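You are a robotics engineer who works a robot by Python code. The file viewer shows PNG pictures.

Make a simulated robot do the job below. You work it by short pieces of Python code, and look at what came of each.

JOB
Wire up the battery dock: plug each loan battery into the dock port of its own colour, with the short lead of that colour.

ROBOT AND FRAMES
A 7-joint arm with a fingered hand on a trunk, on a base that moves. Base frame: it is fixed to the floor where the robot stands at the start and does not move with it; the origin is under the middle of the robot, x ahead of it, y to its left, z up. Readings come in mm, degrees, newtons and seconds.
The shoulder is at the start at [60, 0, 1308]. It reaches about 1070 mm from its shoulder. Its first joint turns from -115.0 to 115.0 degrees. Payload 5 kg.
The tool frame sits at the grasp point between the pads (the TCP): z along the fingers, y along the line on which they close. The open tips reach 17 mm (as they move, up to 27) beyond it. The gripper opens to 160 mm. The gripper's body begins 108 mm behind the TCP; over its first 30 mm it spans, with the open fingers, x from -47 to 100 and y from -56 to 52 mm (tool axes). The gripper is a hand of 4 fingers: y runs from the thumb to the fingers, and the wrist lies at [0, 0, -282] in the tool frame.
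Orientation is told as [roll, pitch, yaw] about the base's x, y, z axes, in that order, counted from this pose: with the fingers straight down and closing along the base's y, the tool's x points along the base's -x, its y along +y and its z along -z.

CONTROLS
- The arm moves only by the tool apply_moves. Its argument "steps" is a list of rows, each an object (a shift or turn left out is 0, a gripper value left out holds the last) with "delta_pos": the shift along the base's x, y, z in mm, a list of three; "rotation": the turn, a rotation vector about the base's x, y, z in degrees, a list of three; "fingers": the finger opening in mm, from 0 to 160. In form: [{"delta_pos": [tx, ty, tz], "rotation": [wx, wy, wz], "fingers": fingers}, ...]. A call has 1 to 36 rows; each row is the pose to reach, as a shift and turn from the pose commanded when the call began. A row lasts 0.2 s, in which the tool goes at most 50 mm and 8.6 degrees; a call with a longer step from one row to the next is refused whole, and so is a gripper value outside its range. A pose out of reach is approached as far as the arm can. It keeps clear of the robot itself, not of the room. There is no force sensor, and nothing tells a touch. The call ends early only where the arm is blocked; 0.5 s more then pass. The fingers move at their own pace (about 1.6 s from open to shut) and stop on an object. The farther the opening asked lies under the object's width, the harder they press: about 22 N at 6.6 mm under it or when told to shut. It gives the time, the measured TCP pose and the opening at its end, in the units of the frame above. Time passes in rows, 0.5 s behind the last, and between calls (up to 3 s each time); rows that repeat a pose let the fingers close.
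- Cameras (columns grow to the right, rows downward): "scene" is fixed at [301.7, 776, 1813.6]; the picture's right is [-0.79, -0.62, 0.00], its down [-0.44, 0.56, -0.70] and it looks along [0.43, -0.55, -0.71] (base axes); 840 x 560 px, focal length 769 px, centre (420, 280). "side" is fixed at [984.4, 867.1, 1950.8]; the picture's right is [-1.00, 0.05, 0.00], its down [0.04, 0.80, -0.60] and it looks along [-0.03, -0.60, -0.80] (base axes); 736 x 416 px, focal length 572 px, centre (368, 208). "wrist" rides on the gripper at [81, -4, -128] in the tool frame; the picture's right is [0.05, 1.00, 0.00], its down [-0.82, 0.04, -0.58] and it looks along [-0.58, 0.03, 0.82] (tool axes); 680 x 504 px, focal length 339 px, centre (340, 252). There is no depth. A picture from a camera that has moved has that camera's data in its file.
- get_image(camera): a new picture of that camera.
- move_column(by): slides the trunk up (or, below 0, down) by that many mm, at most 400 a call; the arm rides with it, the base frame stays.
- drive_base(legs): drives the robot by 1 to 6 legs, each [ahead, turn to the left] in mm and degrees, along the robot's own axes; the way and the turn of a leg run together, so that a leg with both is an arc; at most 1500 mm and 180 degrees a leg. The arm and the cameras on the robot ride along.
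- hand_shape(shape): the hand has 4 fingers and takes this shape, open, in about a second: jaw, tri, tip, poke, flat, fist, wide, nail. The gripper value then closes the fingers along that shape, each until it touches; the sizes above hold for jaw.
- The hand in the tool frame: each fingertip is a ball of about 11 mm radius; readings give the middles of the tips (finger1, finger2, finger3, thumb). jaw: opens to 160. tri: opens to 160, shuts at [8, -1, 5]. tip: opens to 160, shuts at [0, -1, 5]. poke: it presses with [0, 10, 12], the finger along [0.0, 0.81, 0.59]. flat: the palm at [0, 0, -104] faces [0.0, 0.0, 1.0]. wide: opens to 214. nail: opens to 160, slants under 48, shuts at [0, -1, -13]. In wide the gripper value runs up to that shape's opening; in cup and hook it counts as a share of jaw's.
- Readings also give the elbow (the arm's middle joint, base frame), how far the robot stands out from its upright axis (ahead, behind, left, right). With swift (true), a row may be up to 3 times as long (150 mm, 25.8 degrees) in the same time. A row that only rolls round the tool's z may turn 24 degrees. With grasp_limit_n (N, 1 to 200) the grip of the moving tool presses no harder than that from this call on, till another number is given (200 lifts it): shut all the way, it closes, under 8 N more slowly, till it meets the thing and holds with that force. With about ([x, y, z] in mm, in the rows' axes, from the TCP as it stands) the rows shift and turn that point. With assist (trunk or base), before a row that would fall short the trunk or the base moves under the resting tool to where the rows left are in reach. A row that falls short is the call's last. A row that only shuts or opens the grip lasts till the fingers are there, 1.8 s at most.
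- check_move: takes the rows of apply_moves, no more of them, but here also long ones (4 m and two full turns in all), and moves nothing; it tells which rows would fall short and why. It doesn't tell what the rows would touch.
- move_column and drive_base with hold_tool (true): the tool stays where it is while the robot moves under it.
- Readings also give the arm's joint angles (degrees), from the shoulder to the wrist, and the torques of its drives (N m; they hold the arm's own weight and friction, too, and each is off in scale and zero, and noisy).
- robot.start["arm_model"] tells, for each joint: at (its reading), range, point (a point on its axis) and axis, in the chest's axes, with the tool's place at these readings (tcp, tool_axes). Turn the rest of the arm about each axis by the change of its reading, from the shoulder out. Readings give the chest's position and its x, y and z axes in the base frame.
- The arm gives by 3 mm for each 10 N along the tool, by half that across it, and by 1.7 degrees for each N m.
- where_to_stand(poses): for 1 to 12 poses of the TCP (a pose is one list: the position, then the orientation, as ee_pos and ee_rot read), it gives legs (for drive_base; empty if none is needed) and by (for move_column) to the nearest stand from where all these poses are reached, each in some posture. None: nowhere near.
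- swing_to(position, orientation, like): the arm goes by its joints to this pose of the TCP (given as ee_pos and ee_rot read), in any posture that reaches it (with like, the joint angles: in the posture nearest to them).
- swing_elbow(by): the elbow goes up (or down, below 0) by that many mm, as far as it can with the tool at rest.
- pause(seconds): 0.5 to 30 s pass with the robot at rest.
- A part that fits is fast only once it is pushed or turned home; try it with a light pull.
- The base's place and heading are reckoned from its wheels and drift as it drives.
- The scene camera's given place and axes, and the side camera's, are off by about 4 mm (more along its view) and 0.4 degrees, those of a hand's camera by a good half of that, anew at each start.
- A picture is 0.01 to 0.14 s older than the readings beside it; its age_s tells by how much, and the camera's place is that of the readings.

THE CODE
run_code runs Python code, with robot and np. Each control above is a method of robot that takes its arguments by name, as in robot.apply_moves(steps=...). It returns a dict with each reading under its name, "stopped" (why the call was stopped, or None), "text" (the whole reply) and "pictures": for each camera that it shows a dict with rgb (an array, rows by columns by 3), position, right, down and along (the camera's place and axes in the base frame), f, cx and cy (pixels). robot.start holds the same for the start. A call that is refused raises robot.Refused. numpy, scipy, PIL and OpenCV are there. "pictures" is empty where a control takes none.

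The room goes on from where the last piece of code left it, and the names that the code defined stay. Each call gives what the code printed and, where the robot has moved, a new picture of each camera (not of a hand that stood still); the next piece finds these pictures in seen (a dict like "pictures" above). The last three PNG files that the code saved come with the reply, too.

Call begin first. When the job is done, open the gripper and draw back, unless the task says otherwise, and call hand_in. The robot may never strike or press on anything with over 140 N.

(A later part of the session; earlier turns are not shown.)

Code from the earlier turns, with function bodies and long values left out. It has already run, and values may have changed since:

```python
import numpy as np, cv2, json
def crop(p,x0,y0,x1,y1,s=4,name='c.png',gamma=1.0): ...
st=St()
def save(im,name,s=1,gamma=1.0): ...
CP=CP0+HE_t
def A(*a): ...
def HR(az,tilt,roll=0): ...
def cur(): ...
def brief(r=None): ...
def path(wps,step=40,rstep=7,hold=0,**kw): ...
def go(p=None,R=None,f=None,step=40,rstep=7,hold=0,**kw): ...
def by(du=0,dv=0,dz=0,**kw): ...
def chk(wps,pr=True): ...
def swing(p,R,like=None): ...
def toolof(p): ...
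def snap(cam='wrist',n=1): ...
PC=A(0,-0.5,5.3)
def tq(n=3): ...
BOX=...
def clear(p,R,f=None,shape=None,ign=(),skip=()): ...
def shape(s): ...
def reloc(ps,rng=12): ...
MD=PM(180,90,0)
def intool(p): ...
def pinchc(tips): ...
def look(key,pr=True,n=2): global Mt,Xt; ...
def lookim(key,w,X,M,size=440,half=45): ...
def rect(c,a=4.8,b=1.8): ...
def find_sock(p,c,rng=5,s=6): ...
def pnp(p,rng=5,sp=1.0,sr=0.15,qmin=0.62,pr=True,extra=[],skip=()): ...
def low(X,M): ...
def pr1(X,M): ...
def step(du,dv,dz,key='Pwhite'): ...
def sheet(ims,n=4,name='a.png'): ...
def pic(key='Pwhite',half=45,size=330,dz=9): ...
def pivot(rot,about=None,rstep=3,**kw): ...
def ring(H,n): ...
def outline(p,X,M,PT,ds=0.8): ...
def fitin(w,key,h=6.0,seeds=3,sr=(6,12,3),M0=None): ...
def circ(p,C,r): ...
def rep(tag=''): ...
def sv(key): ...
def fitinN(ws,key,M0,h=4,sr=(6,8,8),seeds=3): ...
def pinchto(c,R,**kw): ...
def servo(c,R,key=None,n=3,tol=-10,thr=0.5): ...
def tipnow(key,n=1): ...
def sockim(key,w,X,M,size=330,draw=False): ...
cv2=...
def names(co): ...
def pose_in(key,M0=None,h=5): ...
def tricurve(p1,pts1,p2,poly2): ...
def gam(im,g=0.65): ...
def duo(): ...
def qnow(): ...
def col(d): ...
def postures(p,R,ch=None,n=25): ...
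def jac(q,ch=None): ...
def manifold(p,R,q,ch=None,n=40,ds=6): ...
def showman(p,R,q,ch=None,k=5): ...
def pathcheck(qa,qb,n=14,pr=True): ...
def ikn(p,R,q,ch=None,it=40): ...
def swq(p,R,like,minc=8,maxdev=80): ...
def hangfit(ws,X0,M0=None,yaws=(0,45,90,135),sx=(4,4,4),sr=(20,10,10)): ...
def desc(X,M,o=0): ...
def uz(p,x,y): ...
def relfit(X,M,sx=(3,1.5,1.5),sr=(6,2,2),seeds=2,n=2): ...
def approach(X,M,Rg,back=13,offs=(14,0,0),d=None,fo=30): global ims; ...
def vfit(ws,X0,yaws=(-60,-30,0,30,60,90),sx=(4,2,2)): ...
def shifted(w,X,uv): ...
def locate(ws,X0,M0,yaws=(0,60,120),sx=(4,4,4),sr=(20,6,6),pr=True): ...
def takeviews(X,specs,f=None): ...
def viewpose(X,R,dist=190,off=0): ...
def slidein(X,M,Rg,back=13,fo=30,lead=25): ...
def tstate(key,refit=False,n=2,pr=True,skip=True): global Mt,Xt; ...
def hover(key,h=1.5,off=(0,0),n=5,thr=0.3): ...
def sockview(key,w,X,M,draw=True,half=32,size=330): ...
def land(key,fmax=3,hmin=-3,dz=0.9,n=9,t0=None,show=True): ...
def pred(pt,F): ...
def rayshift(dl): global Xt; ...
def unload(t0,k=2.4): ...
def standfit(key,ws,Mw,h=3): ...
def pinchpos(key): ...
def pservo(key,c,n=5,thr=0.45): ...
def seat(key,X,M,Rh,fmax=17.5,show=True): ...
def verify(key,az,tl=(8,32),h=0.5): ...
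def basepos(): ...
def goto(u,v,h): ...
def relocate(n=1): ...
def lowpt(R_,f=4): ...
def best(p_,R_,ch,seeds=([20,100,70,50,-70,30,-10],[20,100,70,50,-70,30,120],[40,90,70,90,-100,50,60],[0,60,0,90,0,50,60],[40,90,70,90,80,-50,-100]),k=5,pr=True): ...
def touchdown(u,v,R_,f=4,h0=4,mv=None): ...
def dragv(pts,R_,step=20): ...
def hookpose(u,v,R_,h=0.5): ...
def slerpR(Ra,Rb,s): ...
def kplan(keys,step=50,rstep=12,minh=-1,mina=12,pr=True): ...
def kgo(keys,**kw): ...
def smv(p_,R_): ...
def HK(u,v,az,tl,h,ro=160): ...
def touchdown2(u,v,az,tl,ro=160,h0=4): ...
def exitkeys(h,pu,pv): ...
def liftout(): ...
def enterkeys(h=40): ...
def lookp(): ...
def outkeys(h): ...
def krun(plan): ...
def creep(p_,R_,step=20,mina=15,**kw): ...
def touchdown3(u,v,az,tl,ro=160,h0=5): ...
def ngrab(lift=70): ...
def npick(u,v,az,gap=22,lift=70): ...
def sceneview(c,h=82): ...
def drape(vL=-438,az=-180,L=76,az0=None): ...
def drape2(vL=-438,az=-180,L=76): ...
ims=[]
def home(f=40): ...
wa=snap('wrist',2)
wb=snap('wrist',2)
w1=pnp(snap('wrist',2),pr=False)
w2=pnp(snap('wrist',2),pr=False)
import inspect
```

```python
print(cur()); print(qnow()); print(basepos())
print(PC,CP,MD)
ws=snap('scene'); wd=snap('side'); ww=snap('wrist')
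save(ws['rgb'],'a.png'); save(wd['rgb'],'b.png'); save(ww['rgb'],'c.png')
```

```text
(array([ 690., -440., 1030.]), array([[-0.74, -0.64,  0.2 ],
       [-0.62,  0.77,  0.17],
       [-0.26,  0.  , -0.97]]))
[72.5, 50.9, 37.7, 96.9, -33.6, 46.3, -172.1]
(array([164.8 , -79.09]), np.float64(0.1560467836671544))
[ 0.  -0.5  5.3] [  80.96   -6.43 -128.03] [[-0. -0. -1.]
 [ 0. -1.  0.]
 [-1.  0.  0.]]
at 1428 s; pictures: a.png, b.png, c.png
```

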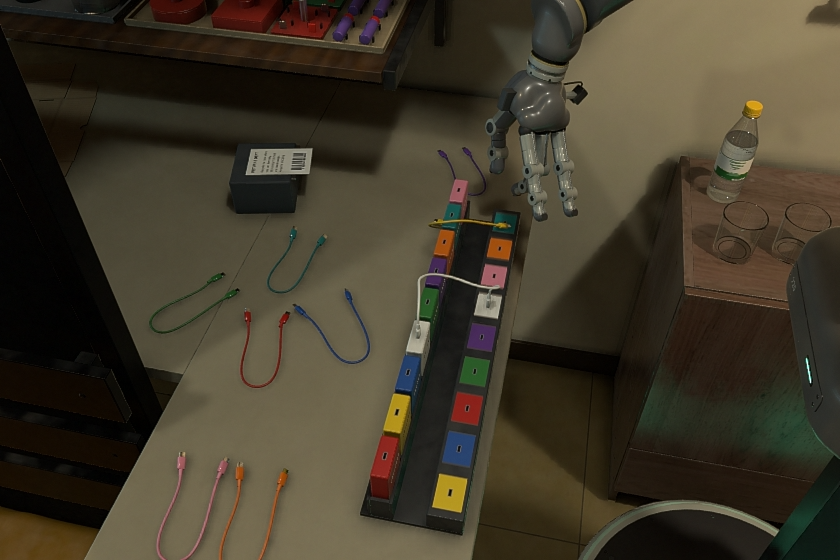

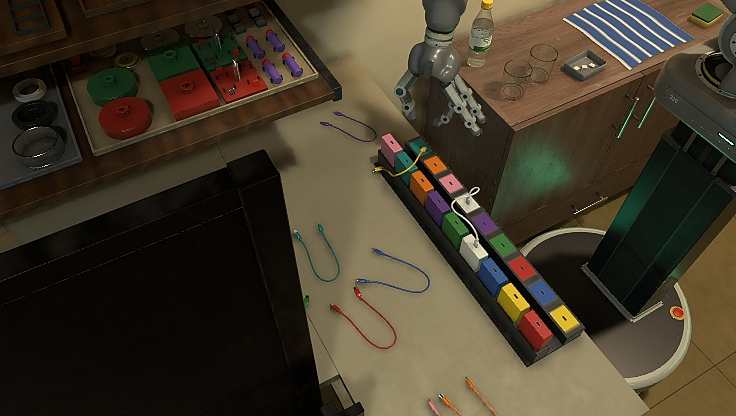

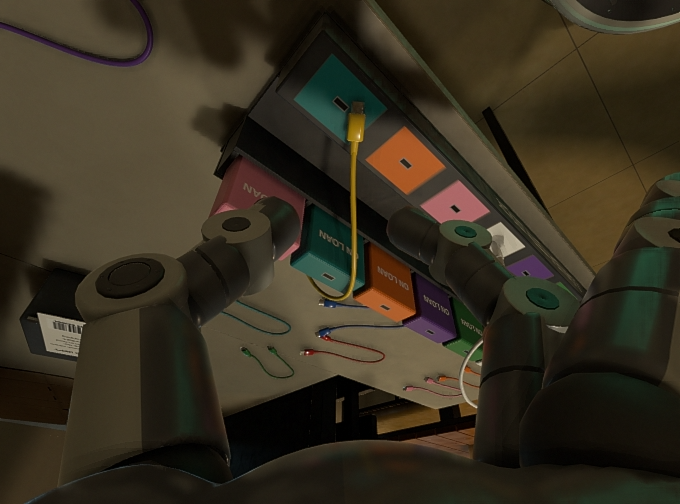

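```python
print(w1['position'],w2['position'])
save(gam(w1['rgb']),'a.png',s=1.5); save(gam(w2['rgb']),'b.png',s=1.5)
import dis
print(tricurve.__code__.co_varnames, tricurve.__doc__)
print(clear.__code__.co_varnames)
print(BOX)
```

```text
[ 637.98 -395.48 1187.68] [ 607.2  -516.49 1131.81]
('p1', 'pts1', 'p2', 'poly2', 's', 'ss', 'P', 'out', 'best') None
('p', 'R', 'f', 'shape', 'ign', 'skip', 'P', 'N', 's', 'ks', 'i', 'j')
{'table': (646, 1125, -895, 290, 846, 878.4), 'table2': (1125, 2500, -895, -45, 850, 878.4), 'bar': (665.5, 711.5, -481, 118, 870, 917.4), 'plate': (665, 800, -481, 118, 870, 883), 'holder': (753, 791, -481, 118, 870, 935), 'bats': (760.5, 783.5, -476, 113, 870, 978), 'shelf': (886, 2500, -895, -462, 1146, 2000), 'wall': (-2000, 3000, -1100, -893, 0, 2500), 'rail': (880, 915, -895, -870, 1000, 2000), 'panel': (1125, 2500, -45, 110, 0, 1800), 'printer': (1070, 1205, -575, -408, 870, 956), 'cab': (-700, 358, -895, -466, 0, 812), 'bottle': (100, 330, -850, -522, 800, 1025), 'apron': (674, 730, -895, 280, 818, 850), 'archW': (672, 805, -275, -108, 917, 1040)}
at 1428 s; pictures: a.png, b.png
```

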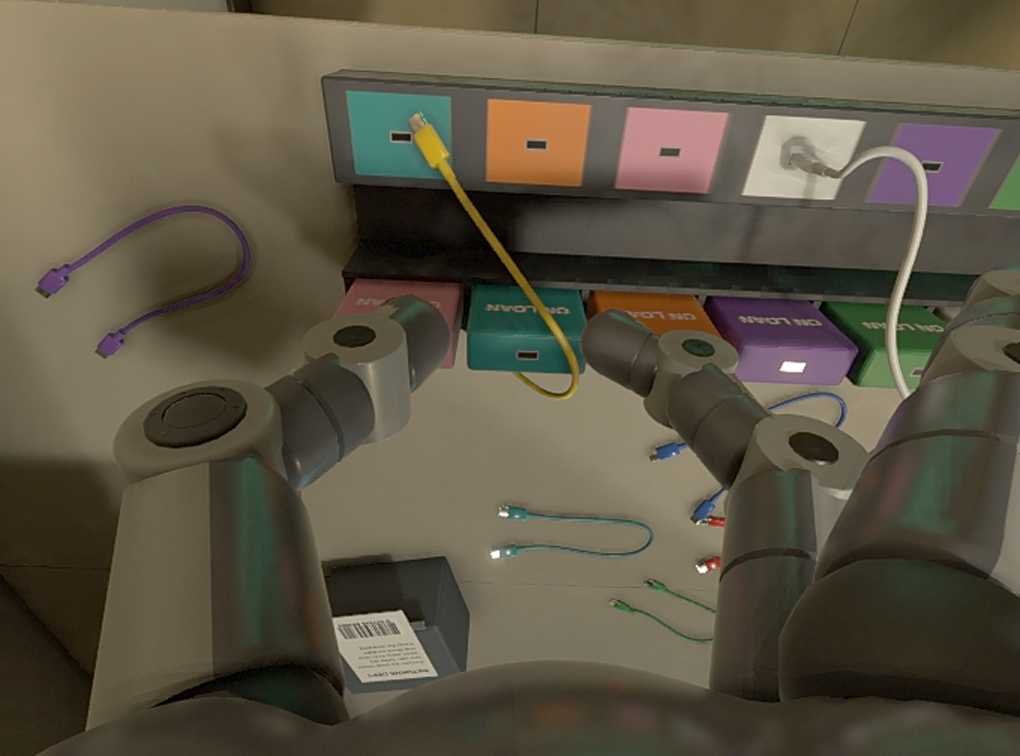

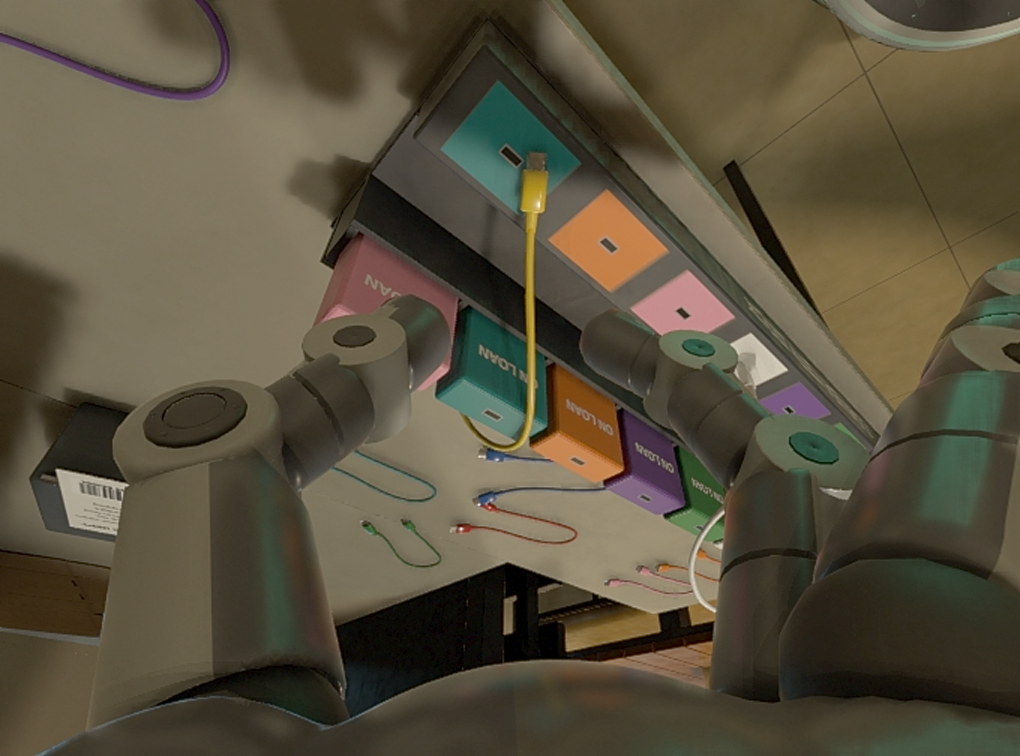

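```python
p1=np.array([(416,118),(442,162),(470,205),(490,233),(510,262),(528,290),(545,315),(570,355),(577,380),(560,396),(530,388),(515,375)])/1.5
p2=np.array([(538,150),(533,210),(531,260),(531,320),(531,380),(528,425),(515,445),(490,445),(465,418)])/1.5
print(tricurve(w1,p1,w2,p2))
sc=snap('scene'); sd=snap('side')
ims=[gam(cv2.resize(sc['rgb'][180:260,410:530],None,fx=6,fy=6,interpolation=cv2.INTER_CUBIC)),gam(cv2.resize(sd['rgb'][120:200,345:465],None,fx=6,fy=6,interpolation=cv2.INTER_CUBIC))]
sheet(ims,2,'a.png')
```

```text
[277.33  78.67] [ 679.3 -438.8  916.1] 0.01
[294.67 108.  ] [ 696.  -425.5  927.8] 0.06
[313.33 136.67] [ 711.9 -411.1  940.6] 0.02
[326.67 155.33] [ 722.3 -401.   948.5] 0.03
[340.   174.67] [ 732.7 -390.8  957.6] 0.03
[352.   193.33] [ 741.8 -381.9  968.3] 0.04
[363.33 210.  ] [ 751.5 -373.2  974.1] 0.0
[380.   236.67] [ 769.8 -359.6  979.3] 0.05
[384.67 253.33] [ 784.8 -354.2  978.9] 0.05
[373.33 264.  ] [ 803.1 -360.   968.6] 0.02
[353.33 258.67] [ 802.3 -376.   962.7] 0.55
[343.33 250.  ] [ 778.4 -386.   986.1] 0.02
[[ 679.31 -438.85  916.15]
 [ 695.97 -425.51  927.77]
 [ 711.91 -411.11  940.65]
 [ 722.3  -400.95  948.54]
 [ 732.71 -390.8   957.61]
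 [ 741.8  -381.86  968.32]
 [ 751.48 -373.25  974.09]
 [ 769.82 -359.64  979.34]
 [ 784.79 -354.24  978.9 ]
 [ 803.15 -360.05  968.58]
 [ 802.35 -375.95  962.71]
 [ 778.4  -386.    986.15]]
at 1428 s; pictures: a.png
```

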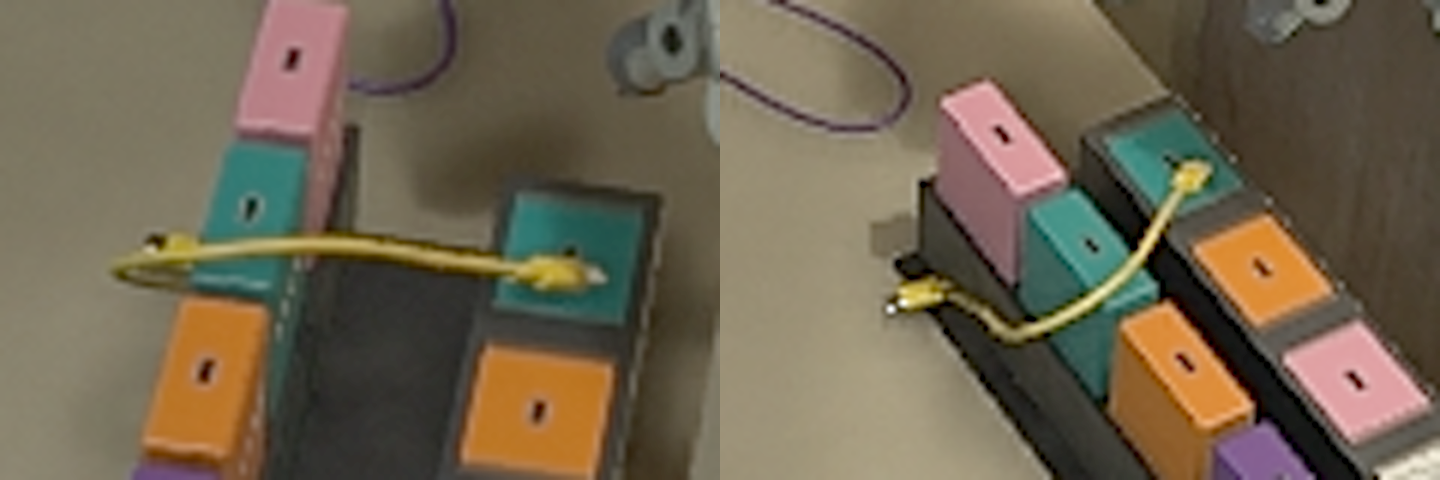

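```python
P=A(711,-412,940)
for az in (42,30,15,0):
    for tl,ro in ((0,0),(0,10),(0,-10),(-15,0)):
        R_=HR(az,tl,ro); print(az,tl,ro,clear(P-R_@PC,R_,22,'tip'),clear(P-R_@PC,R_,3,'tip'))
print(HR(0,0,10))
```

```text
42 0 0 (5.3, 'th', 'bats') (5.9, 'f2nail', 'bar')
42 0 10 (3.6, 'f3nail', 'archW') (3.6, 'f3nail', 'archW')
42 0 -10 (0.2, 'th', 'bats') (4.2, 'th', 'bats')
42 -15 0 (-3.0, 'th', 'bats') (0.1, 'th', 'bats')
30 0 0 (-0.6, 'f3nail', 'archW') (-0.6, 'f3nail', 'archW')
30 0 10 (-5.2, 'f3nail', 'archW') (-5.2, 'f3nail', 'archW')
30 0 -10 (5.9, 'f2nail', 'bar') (5.9, 'f2nail', 'bar')
30 -15 0 (-2.1, 'f3nail', 'archW') (-2.1, 'f3nail', 'archW')
15 0 0 (-5.9, 'f3nail', 'archW') (-5.9, 'f3nail', 'archW')
15 0 10 (-4.0, 'f3nail', 'archW') (-4.0, 'f3nail', 'archW')
15 0 -10 (-3.4, 'f3nail', 'archW') (-3.4, 'f3nail', 'archW')
15 -15 0 (-6.7, 'f3nail', 'archW') (-6.7, 'f3nail', 'archW')
0 0 0 (-1.5, 'f1nail', 'archW') (-1.5, 'f1nail', 'archW')
0 0 10 (-12.3, 'f3', 'bats') (-12.3, 'f3', 'bats')
0 0 -10 (-5.5, 'f3nail', 'archW') (-5.5, 'f3nail', 'archW')
0 -15 0 (-3.2, 'f3', 'bats') (-4.1, 'f3s', 'bats')
[[-0.98  0.17  0.  ]
 [ 0.17  0.98  0.  ]
 [ 0.    0.   -1.  ]]
at 1428 s; pictures: none, as the robot has not moved
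```

```python
ims=[]
R_=HR(42,0)
print(chk([(P+A(0,0,50),R_),(P,R_)]))
pinchto(P+A(0,0,45),R_,f=22,hold=1)
pinchto(P+A(0,0,1),R_,hold=2,step=15,tol=2)
w=pnp(snap('wrist',2)); tp,tR=toolof(w); print(tp+tR@PC)
ims.append(gam(cv2.resize(w['rgb'][100:300,240:440],None,fx=2.5,fy=2.5)))
go(f=0,hold=5,tol=-10,grasp_limit_n=10); print(st.r['finger_gap'])
w=snap('wrist',2); ims.append(gam(cv2.resize(w['rgb'][100:300,240:440],None,fx=2.5,fy=2.5)))
sheet(ims,2,'a.png'); print(qnow())
```

```text
every row is in reach
True
pnp [ 0.65 -0.4   0.1   0.05 -0.11 -0.03] n 4 good 4 med 0.07
[ 710.67 -411.73  940.97]
0.2
[54.1, 56.7, 26.7, 92.8, -48.1, 45.7, -152.9]
at 1433 s; pictures: scene, wrist, side, a.png
```

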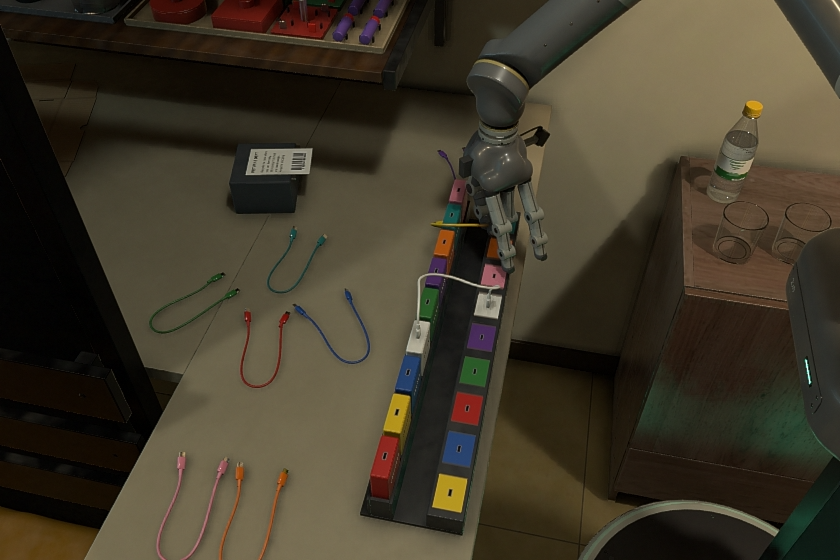

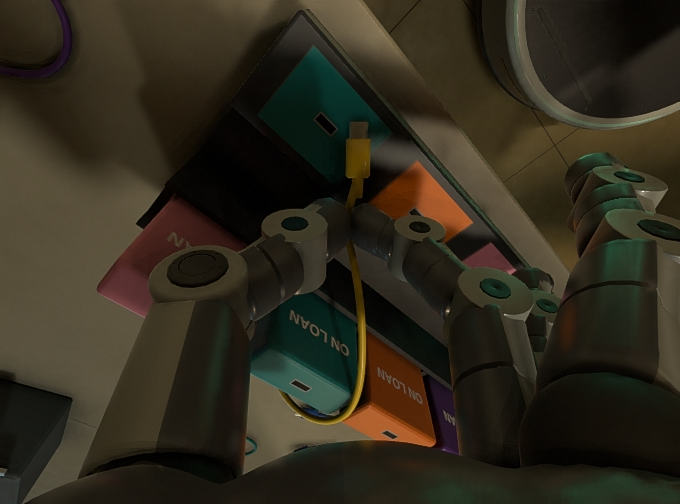

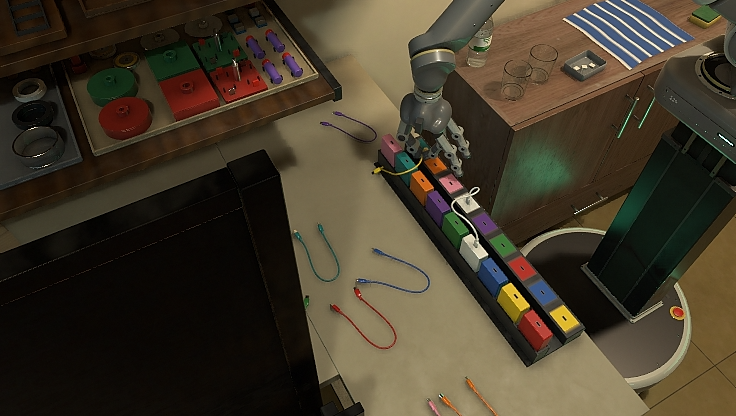

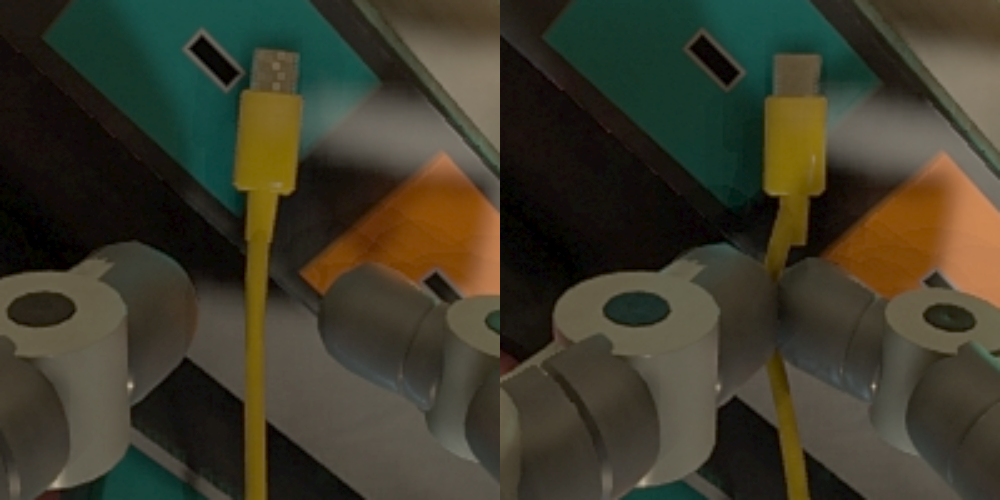

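```python
ims=[]
pinchto(A(716,-407,970),HR(42,0),step=12,hold=1,tol=2)
w=snap('wrist',2); ims.append(gam(cv2.resize(w['rgb'][50:450,140:540],None,fx=1.25,fy=1.25)))
pinchto(A(730,-395,992),HR(34,0),step=12,hold=2,tol=2)
w=snap('wrist',2); ims.append(gam(cv2.resize(w['rgb'][50:450,140:540],None,fx=1.25,fy=1.25)))
sheet(ims,2,'a.png'); print(st.r['finger_gap'])
```

```text
Traceback (most recent call last):
  File "code180", line 4, in <module>
    pinchto(A(730,-395,992),HR(34,0),step=12,hold=2,tol=2)
    ~~~~~~~^^^^^^^^^^^^^^^^^^^^^^^^^^^^^^^^^^^^^^^^^^^^^^^
  File "code76", line 2, in pinchto
    def pinchto(c,R,**kw): return go(np.array(c,float)-R@PC,R,**kw)
                                  ~~^^^^^^^^^^^^^^^^^^^^^^^^^^^^^^^
RuntimeError: would touch (-4.7, 'f3', 'archW') at row 1 [ 725. -399.  990.]
at 1434 s; pictures: scene, wrist, side
```

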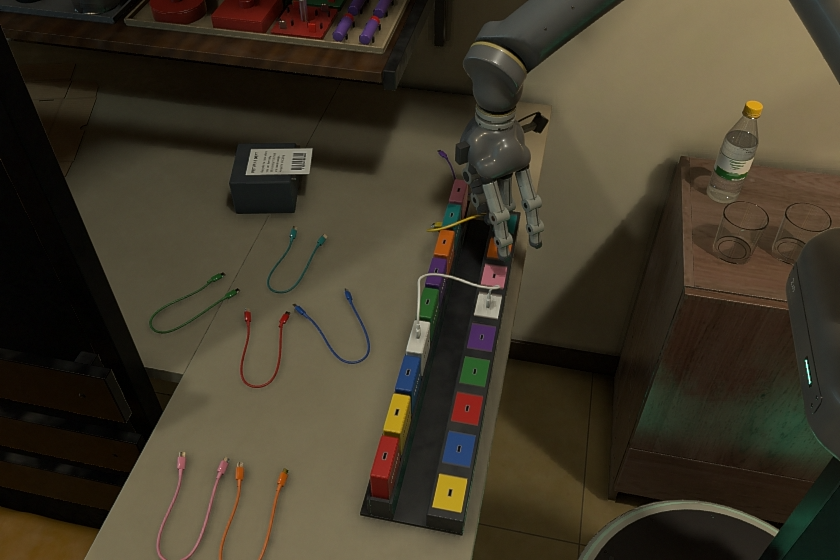

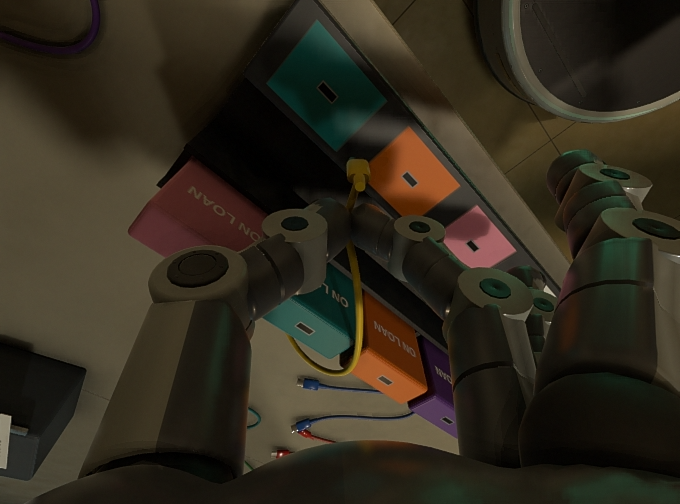

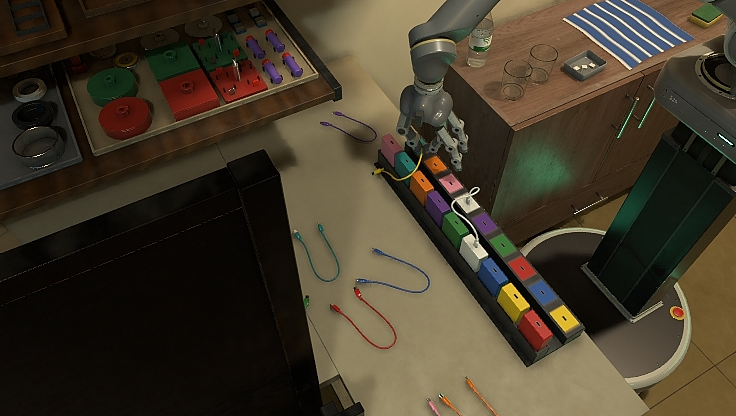

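```python
ims=[]
BOX['archW']=(672,805,-262,-108,917,1040)
pinchto(A(720,-412,1000),HR(40,0),step=12,hold=1,tol=2)
pinchto(A(730,-415,1008),HR(20,0),step=12,hold=2,tol=2)
w=snap('wrist',2); ims.append(gam(cv2.resize(w['rgb'][50:450,140:540],None,fx=1.25,fy=1.25)))
sheet(ims,2,'a.png'); print(st.r['finger_gap'])
```

```text
0.2
at 1437 s; pictures: scene, wrist, side, a.png
```

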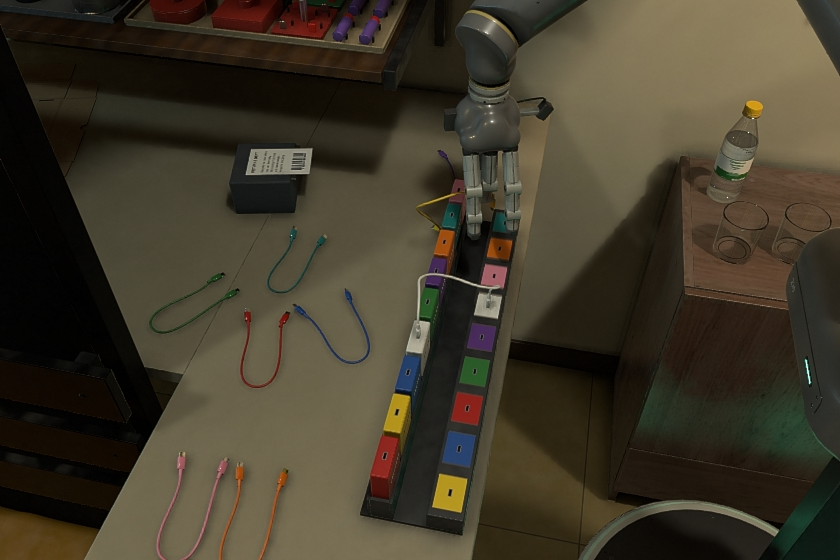

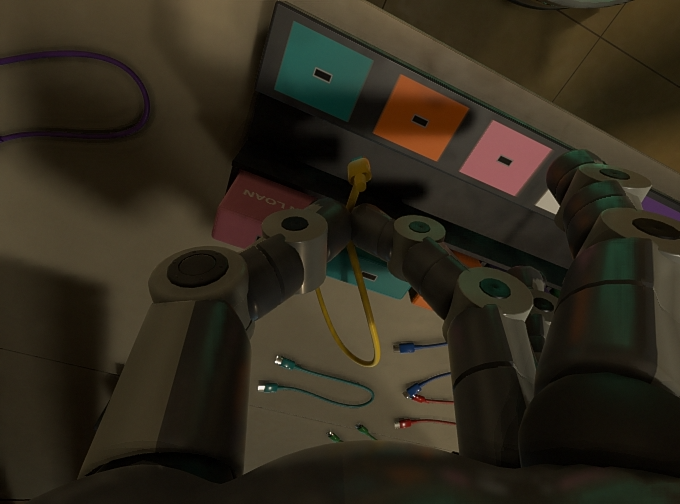

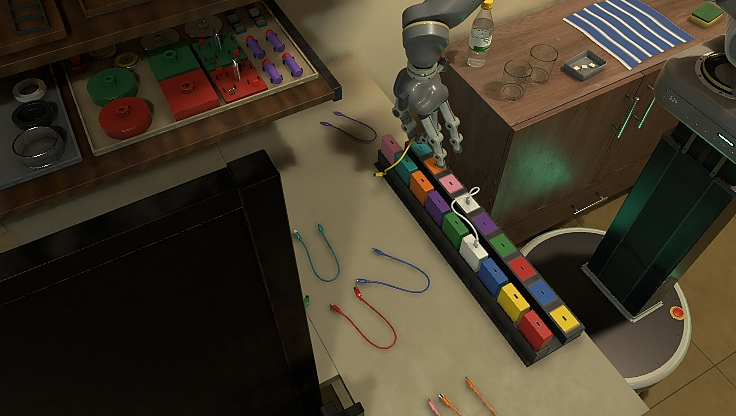

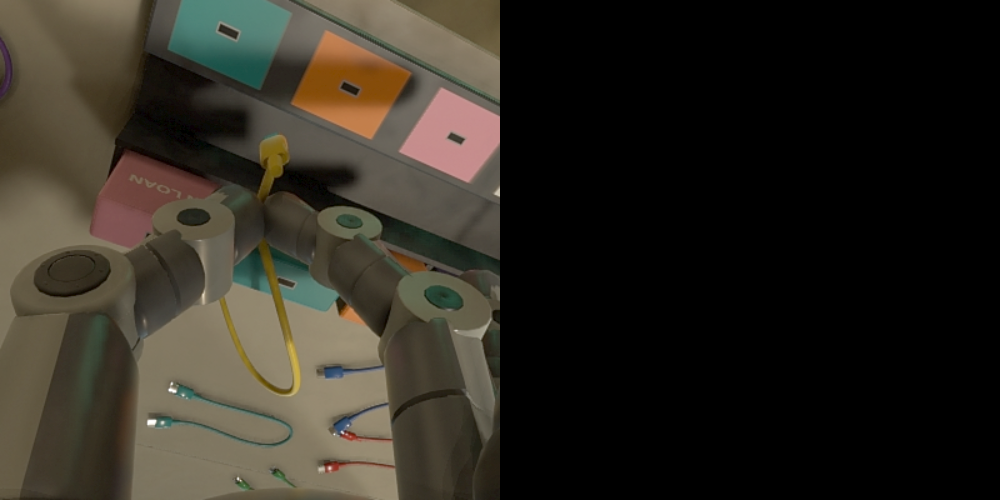

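```python
ims=[]
print(clear(A(737,-410,977)-HR(20,0)@PC,HR(20,0),14,'tip'))
pinchto(A(737,-410,977),HR(20,0),step=8,hold=2,tol=2)
w=snap('wrist',2); ims.append(gam(cv2.resize(w['rgb'][50:450,140:540],None,fx=1.25,fy=1.25)))
sc=snap('scene'); sd=snap('side')
ims+=[gam(cv2.resize(sc['rgb'][160:260,410:510],None,fx=5,fy=5,interpolation=cv2.INTER_CUBIC)),gam(cv2.resize(sd['rgb'][110:210,355:455],None,fx=5,fy=5,interpolation=cv2.INTER_CUBIC))]
sheet(ims,3,'a.png'); print(st.r['finger_gap'])
```

```text
(4.4, 'th', 'bats')
0.2
at 1438 s; pictures: scene, wrist, side, a.png
```

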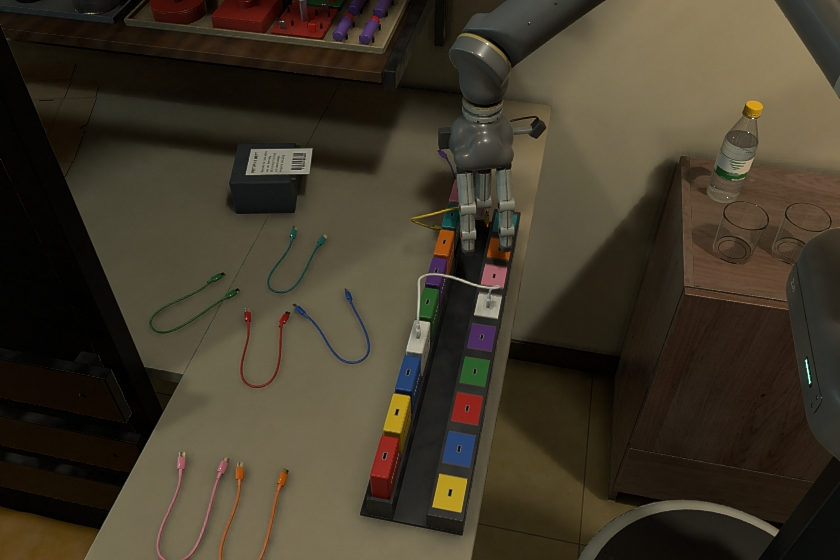

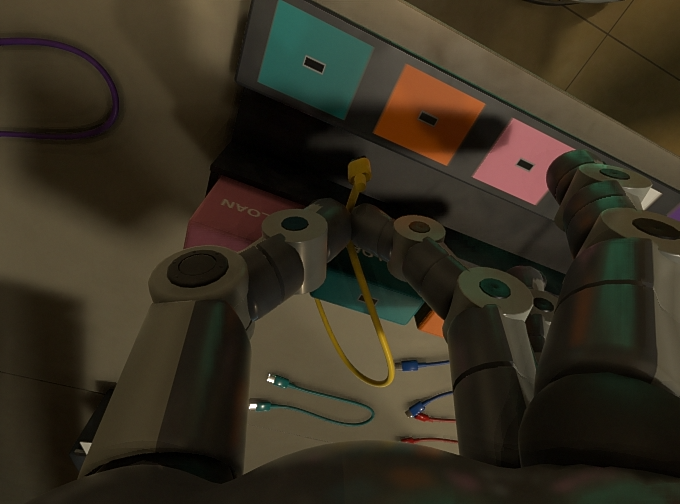

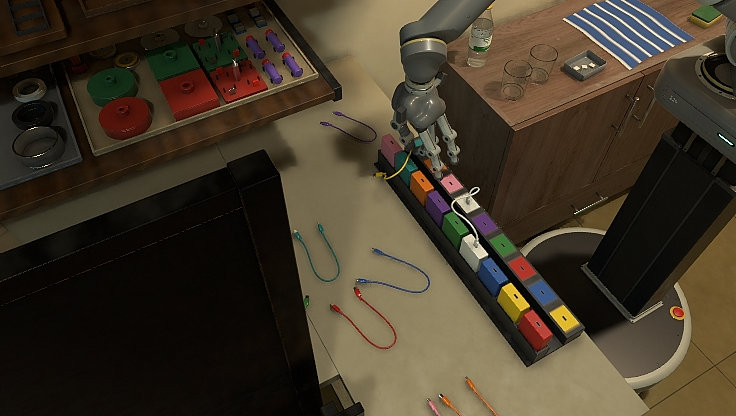

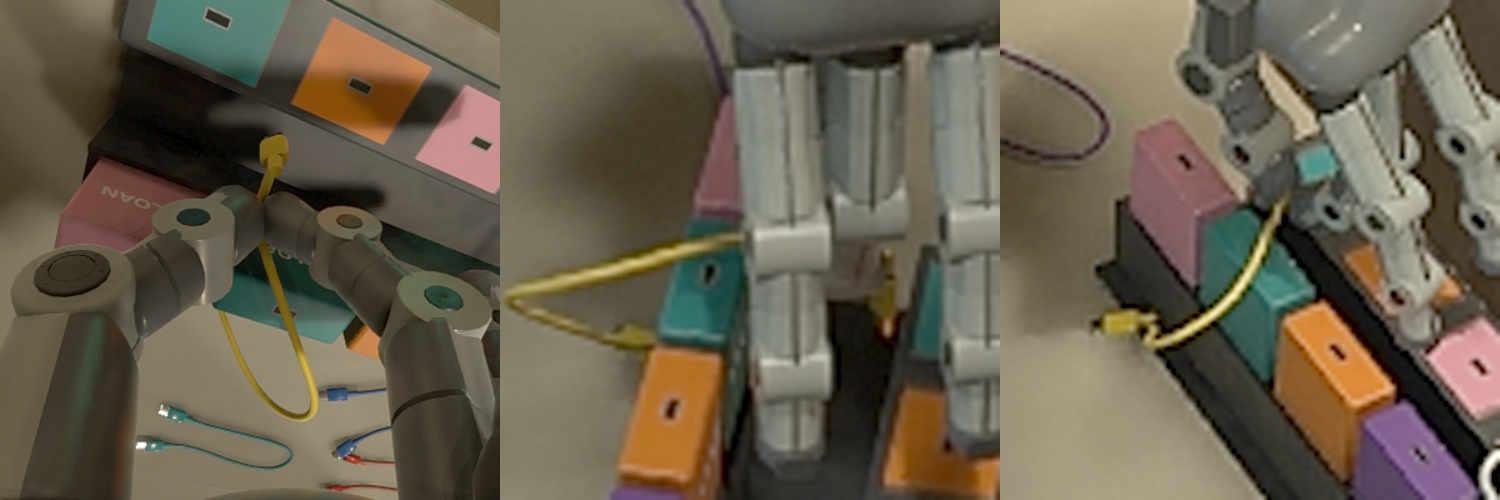

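```python
ims=[]
go(f=14,hold=4,tol=-10)
w=snap('wrist',2); ims.append(gam(cv2.resize(w['rgb'][50:450,140:540],None,fx=1.25,fy=1.25)))
by(-6,0,35,step=12,hold=2,tol=0,f=30)
w1=pnp(snap('wrist',2)); ims.append(gam(cv2.resize(w1['rgb'][50:450,140:540],None,fx=1.25,fy=1.25)))
sc=snap('scene'); sd=snap('side')
ims+=[gam(cv2.resize(sc['rgb'][160:260,410:510],None,fx=5,fy=5,interpolation=cv2.INTER_CUBIC)),gam(cv2.resize(sd['rgb'][110:210,355:455],None,fx=5,fy=5,interpolation=cv2.INTER_CUBIC))]
sheet(ims,2,'a.png'); print(st.r['finger_gap'])
```

```text
pnp [ 0.41  0.77 -0.49 -0.15 -0.11  0.03] n 4 good 4 med 0.05
29.9
at 1441 s; pictures: scene, wrist, side, a.png
```

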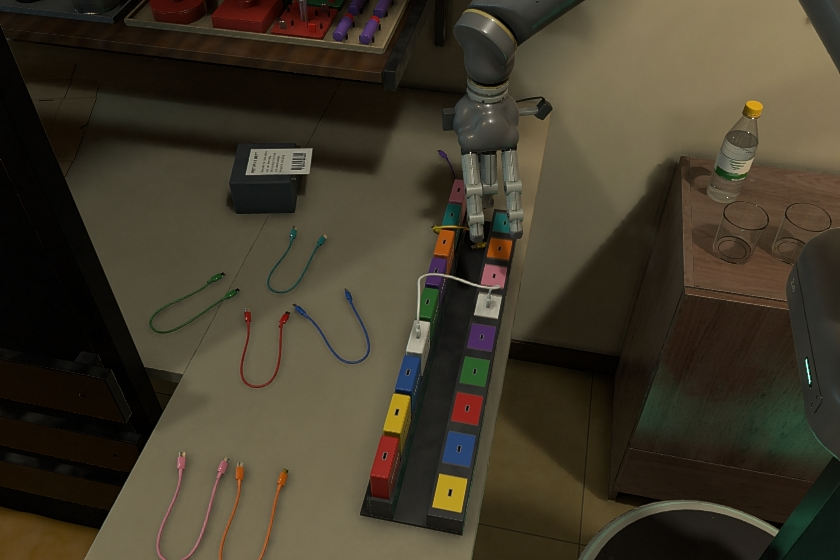

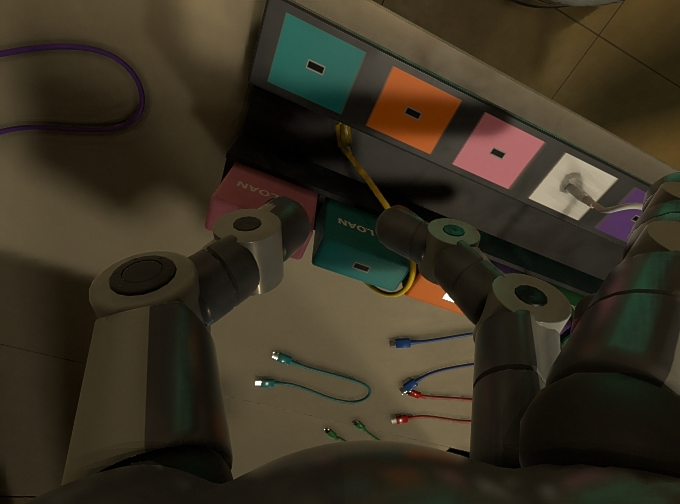

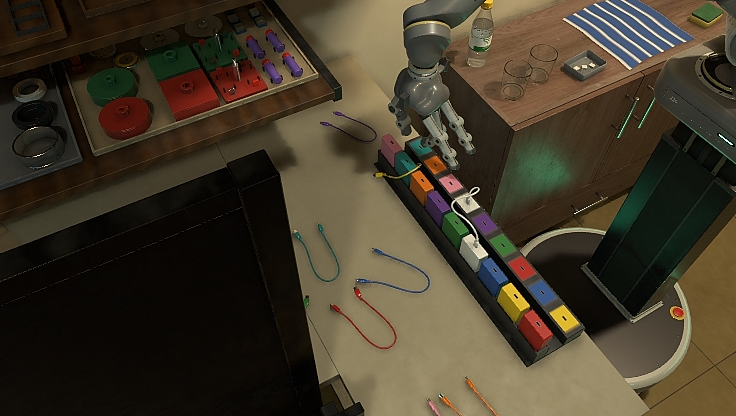

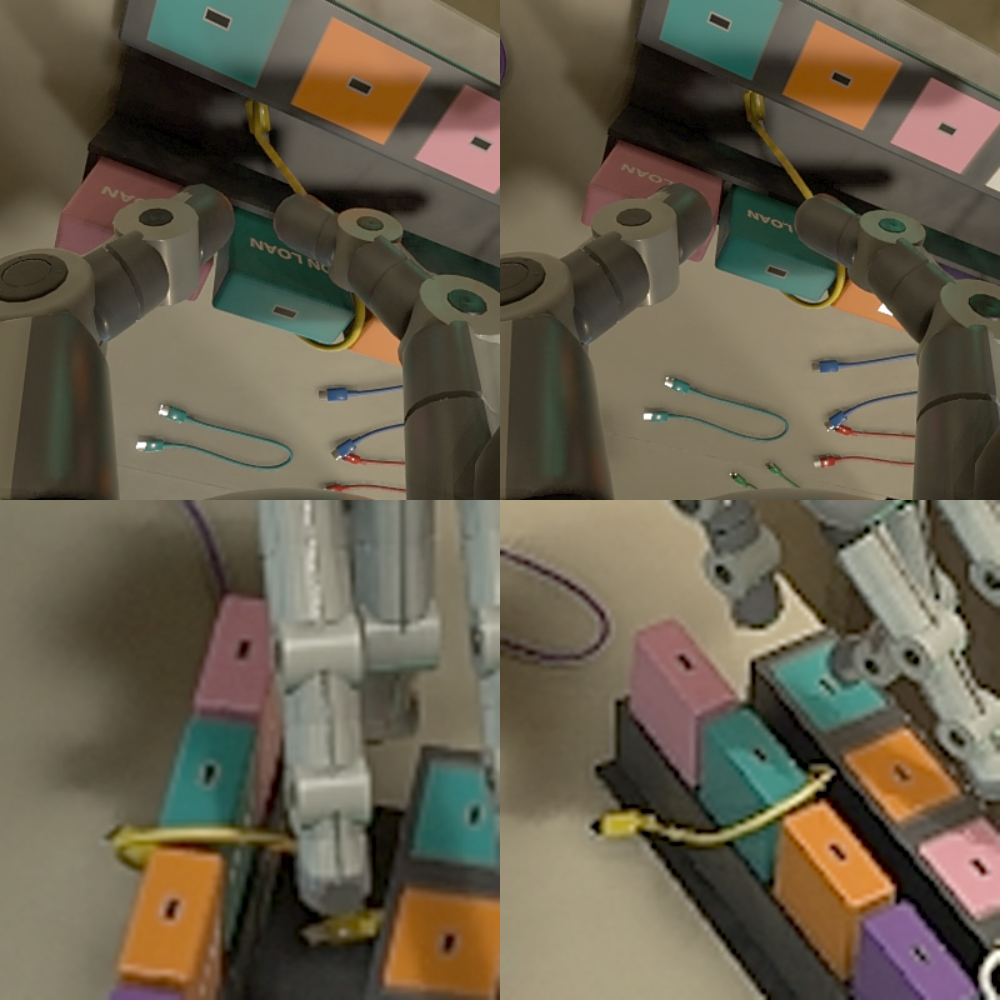

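```python
import linecache
def srcof(n):
    f=globals()[n]; fn=f.__code__.co_filename; L=linecache.cache[fn][2]; i=f.__code__.co_firstlineno-1
    out=[L[i]]
    for l in L[i+1:]:
        if l.strip() and not l.startswith((' ','\t')): break
        out.append(l)
    return ''.join(out).rstrip()
for n in ['HR','PM','go','path','run','clear','handmodel','fitplug','force','tq','fmask','intool','pservo','pinchpos']:
    try: print(srcof(n))
    except Exception as e: print(n,e)
```

```text
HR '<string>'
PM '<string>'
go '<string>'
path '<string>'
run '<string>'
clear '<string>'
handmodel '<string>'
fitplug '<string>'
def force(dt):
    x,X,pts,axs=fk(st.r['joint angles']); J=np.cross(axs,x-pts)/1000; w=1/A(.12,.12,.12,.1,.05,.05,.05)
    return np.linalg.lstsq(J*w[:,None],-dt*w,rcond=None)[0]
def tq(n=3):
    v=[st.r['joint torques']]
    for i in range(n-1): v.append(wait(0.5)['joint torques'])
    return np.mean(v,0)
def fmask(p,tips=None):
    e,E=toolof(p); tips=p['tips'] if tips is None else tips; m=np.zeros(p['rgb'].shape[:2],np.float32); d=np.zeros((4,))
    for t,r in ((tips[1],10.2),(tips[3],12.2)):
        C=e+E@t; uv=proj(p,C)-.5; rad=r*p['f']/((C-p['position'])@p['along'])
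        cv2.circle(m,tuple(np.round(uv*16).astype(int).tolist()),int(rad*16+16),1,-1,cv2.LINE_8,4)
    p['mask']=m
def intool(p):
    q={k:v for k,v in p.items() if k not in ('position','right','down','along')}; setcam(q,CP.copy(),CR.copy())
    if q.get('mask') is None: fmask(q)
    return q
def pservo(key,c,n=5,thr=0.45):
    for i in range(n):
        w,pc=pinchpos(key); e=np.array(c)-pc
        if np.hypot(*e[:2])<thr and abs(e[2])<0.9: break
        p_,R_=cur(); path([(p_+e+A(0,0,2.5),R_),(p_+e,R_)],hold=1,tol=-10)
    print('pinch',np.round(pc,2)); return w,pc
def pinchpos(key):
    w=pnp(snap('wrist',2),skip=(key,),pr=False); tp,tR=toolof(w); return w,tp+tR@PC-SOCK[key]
at 1441 s; pictures: none, as the robot has not moved
```

```python
go(A(715,-400,1030),HR(5,10),hold=2,f=60); w1=pnp(snap('wrist',2))
go(A(695,-440,1025),HR(38,15),hold=2); w2=pnp(snap('wrist',2))
crop(w1,200,50,500,350,3,'a.png',0.6); crop(w2,200,50,500,350,3,'b.png',0.6)
```

```text
Traceback (most recent call last):
  File "code188", line 1, in <module>
    go(A(715,-400,1030),HR(5,10),hold=2,f=60); w1=pnp(snap('wrist',2))
    ~~^^^^^^^^^^^^^^^^^^^^^^^^^^^^^^^^^^^^^^^
RuntimeError: would touch (2.1, 'f3nail', 'archW') at row 0 [ 726. -406. 1022.]
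at 1441 s; pictures: none, as the robot has not moved
```

```python
go(A(720,-420,1050),HR(15,5),hold=0,f=60); go(A(715,-380,1055),HR(0,5),hold=2); w1=pnp(snap('wrist',2))
go(A(700,-430,1050),HR(30,15)); go(A(695,-440,1025),HR(38,15),hold=2); w2=pnp(snap('wrist',2))
crop(w1,200,50,500,350,3,'a.png',0.6); crop(w2,200,50,500,350,3,'b.png',0.6)
```

```text
pnp [-0.35 -0.51 -0.74 -0.03 -0.13 -0.01] n 6 good 6 med 0.07
pnp [-0.88 -0.3  -0.83 -0.02 -0.26 -0.01] n 7 good 7 med 0.06
at 1446 s; pictures: scene, wrist, side, a.png, b.png
```

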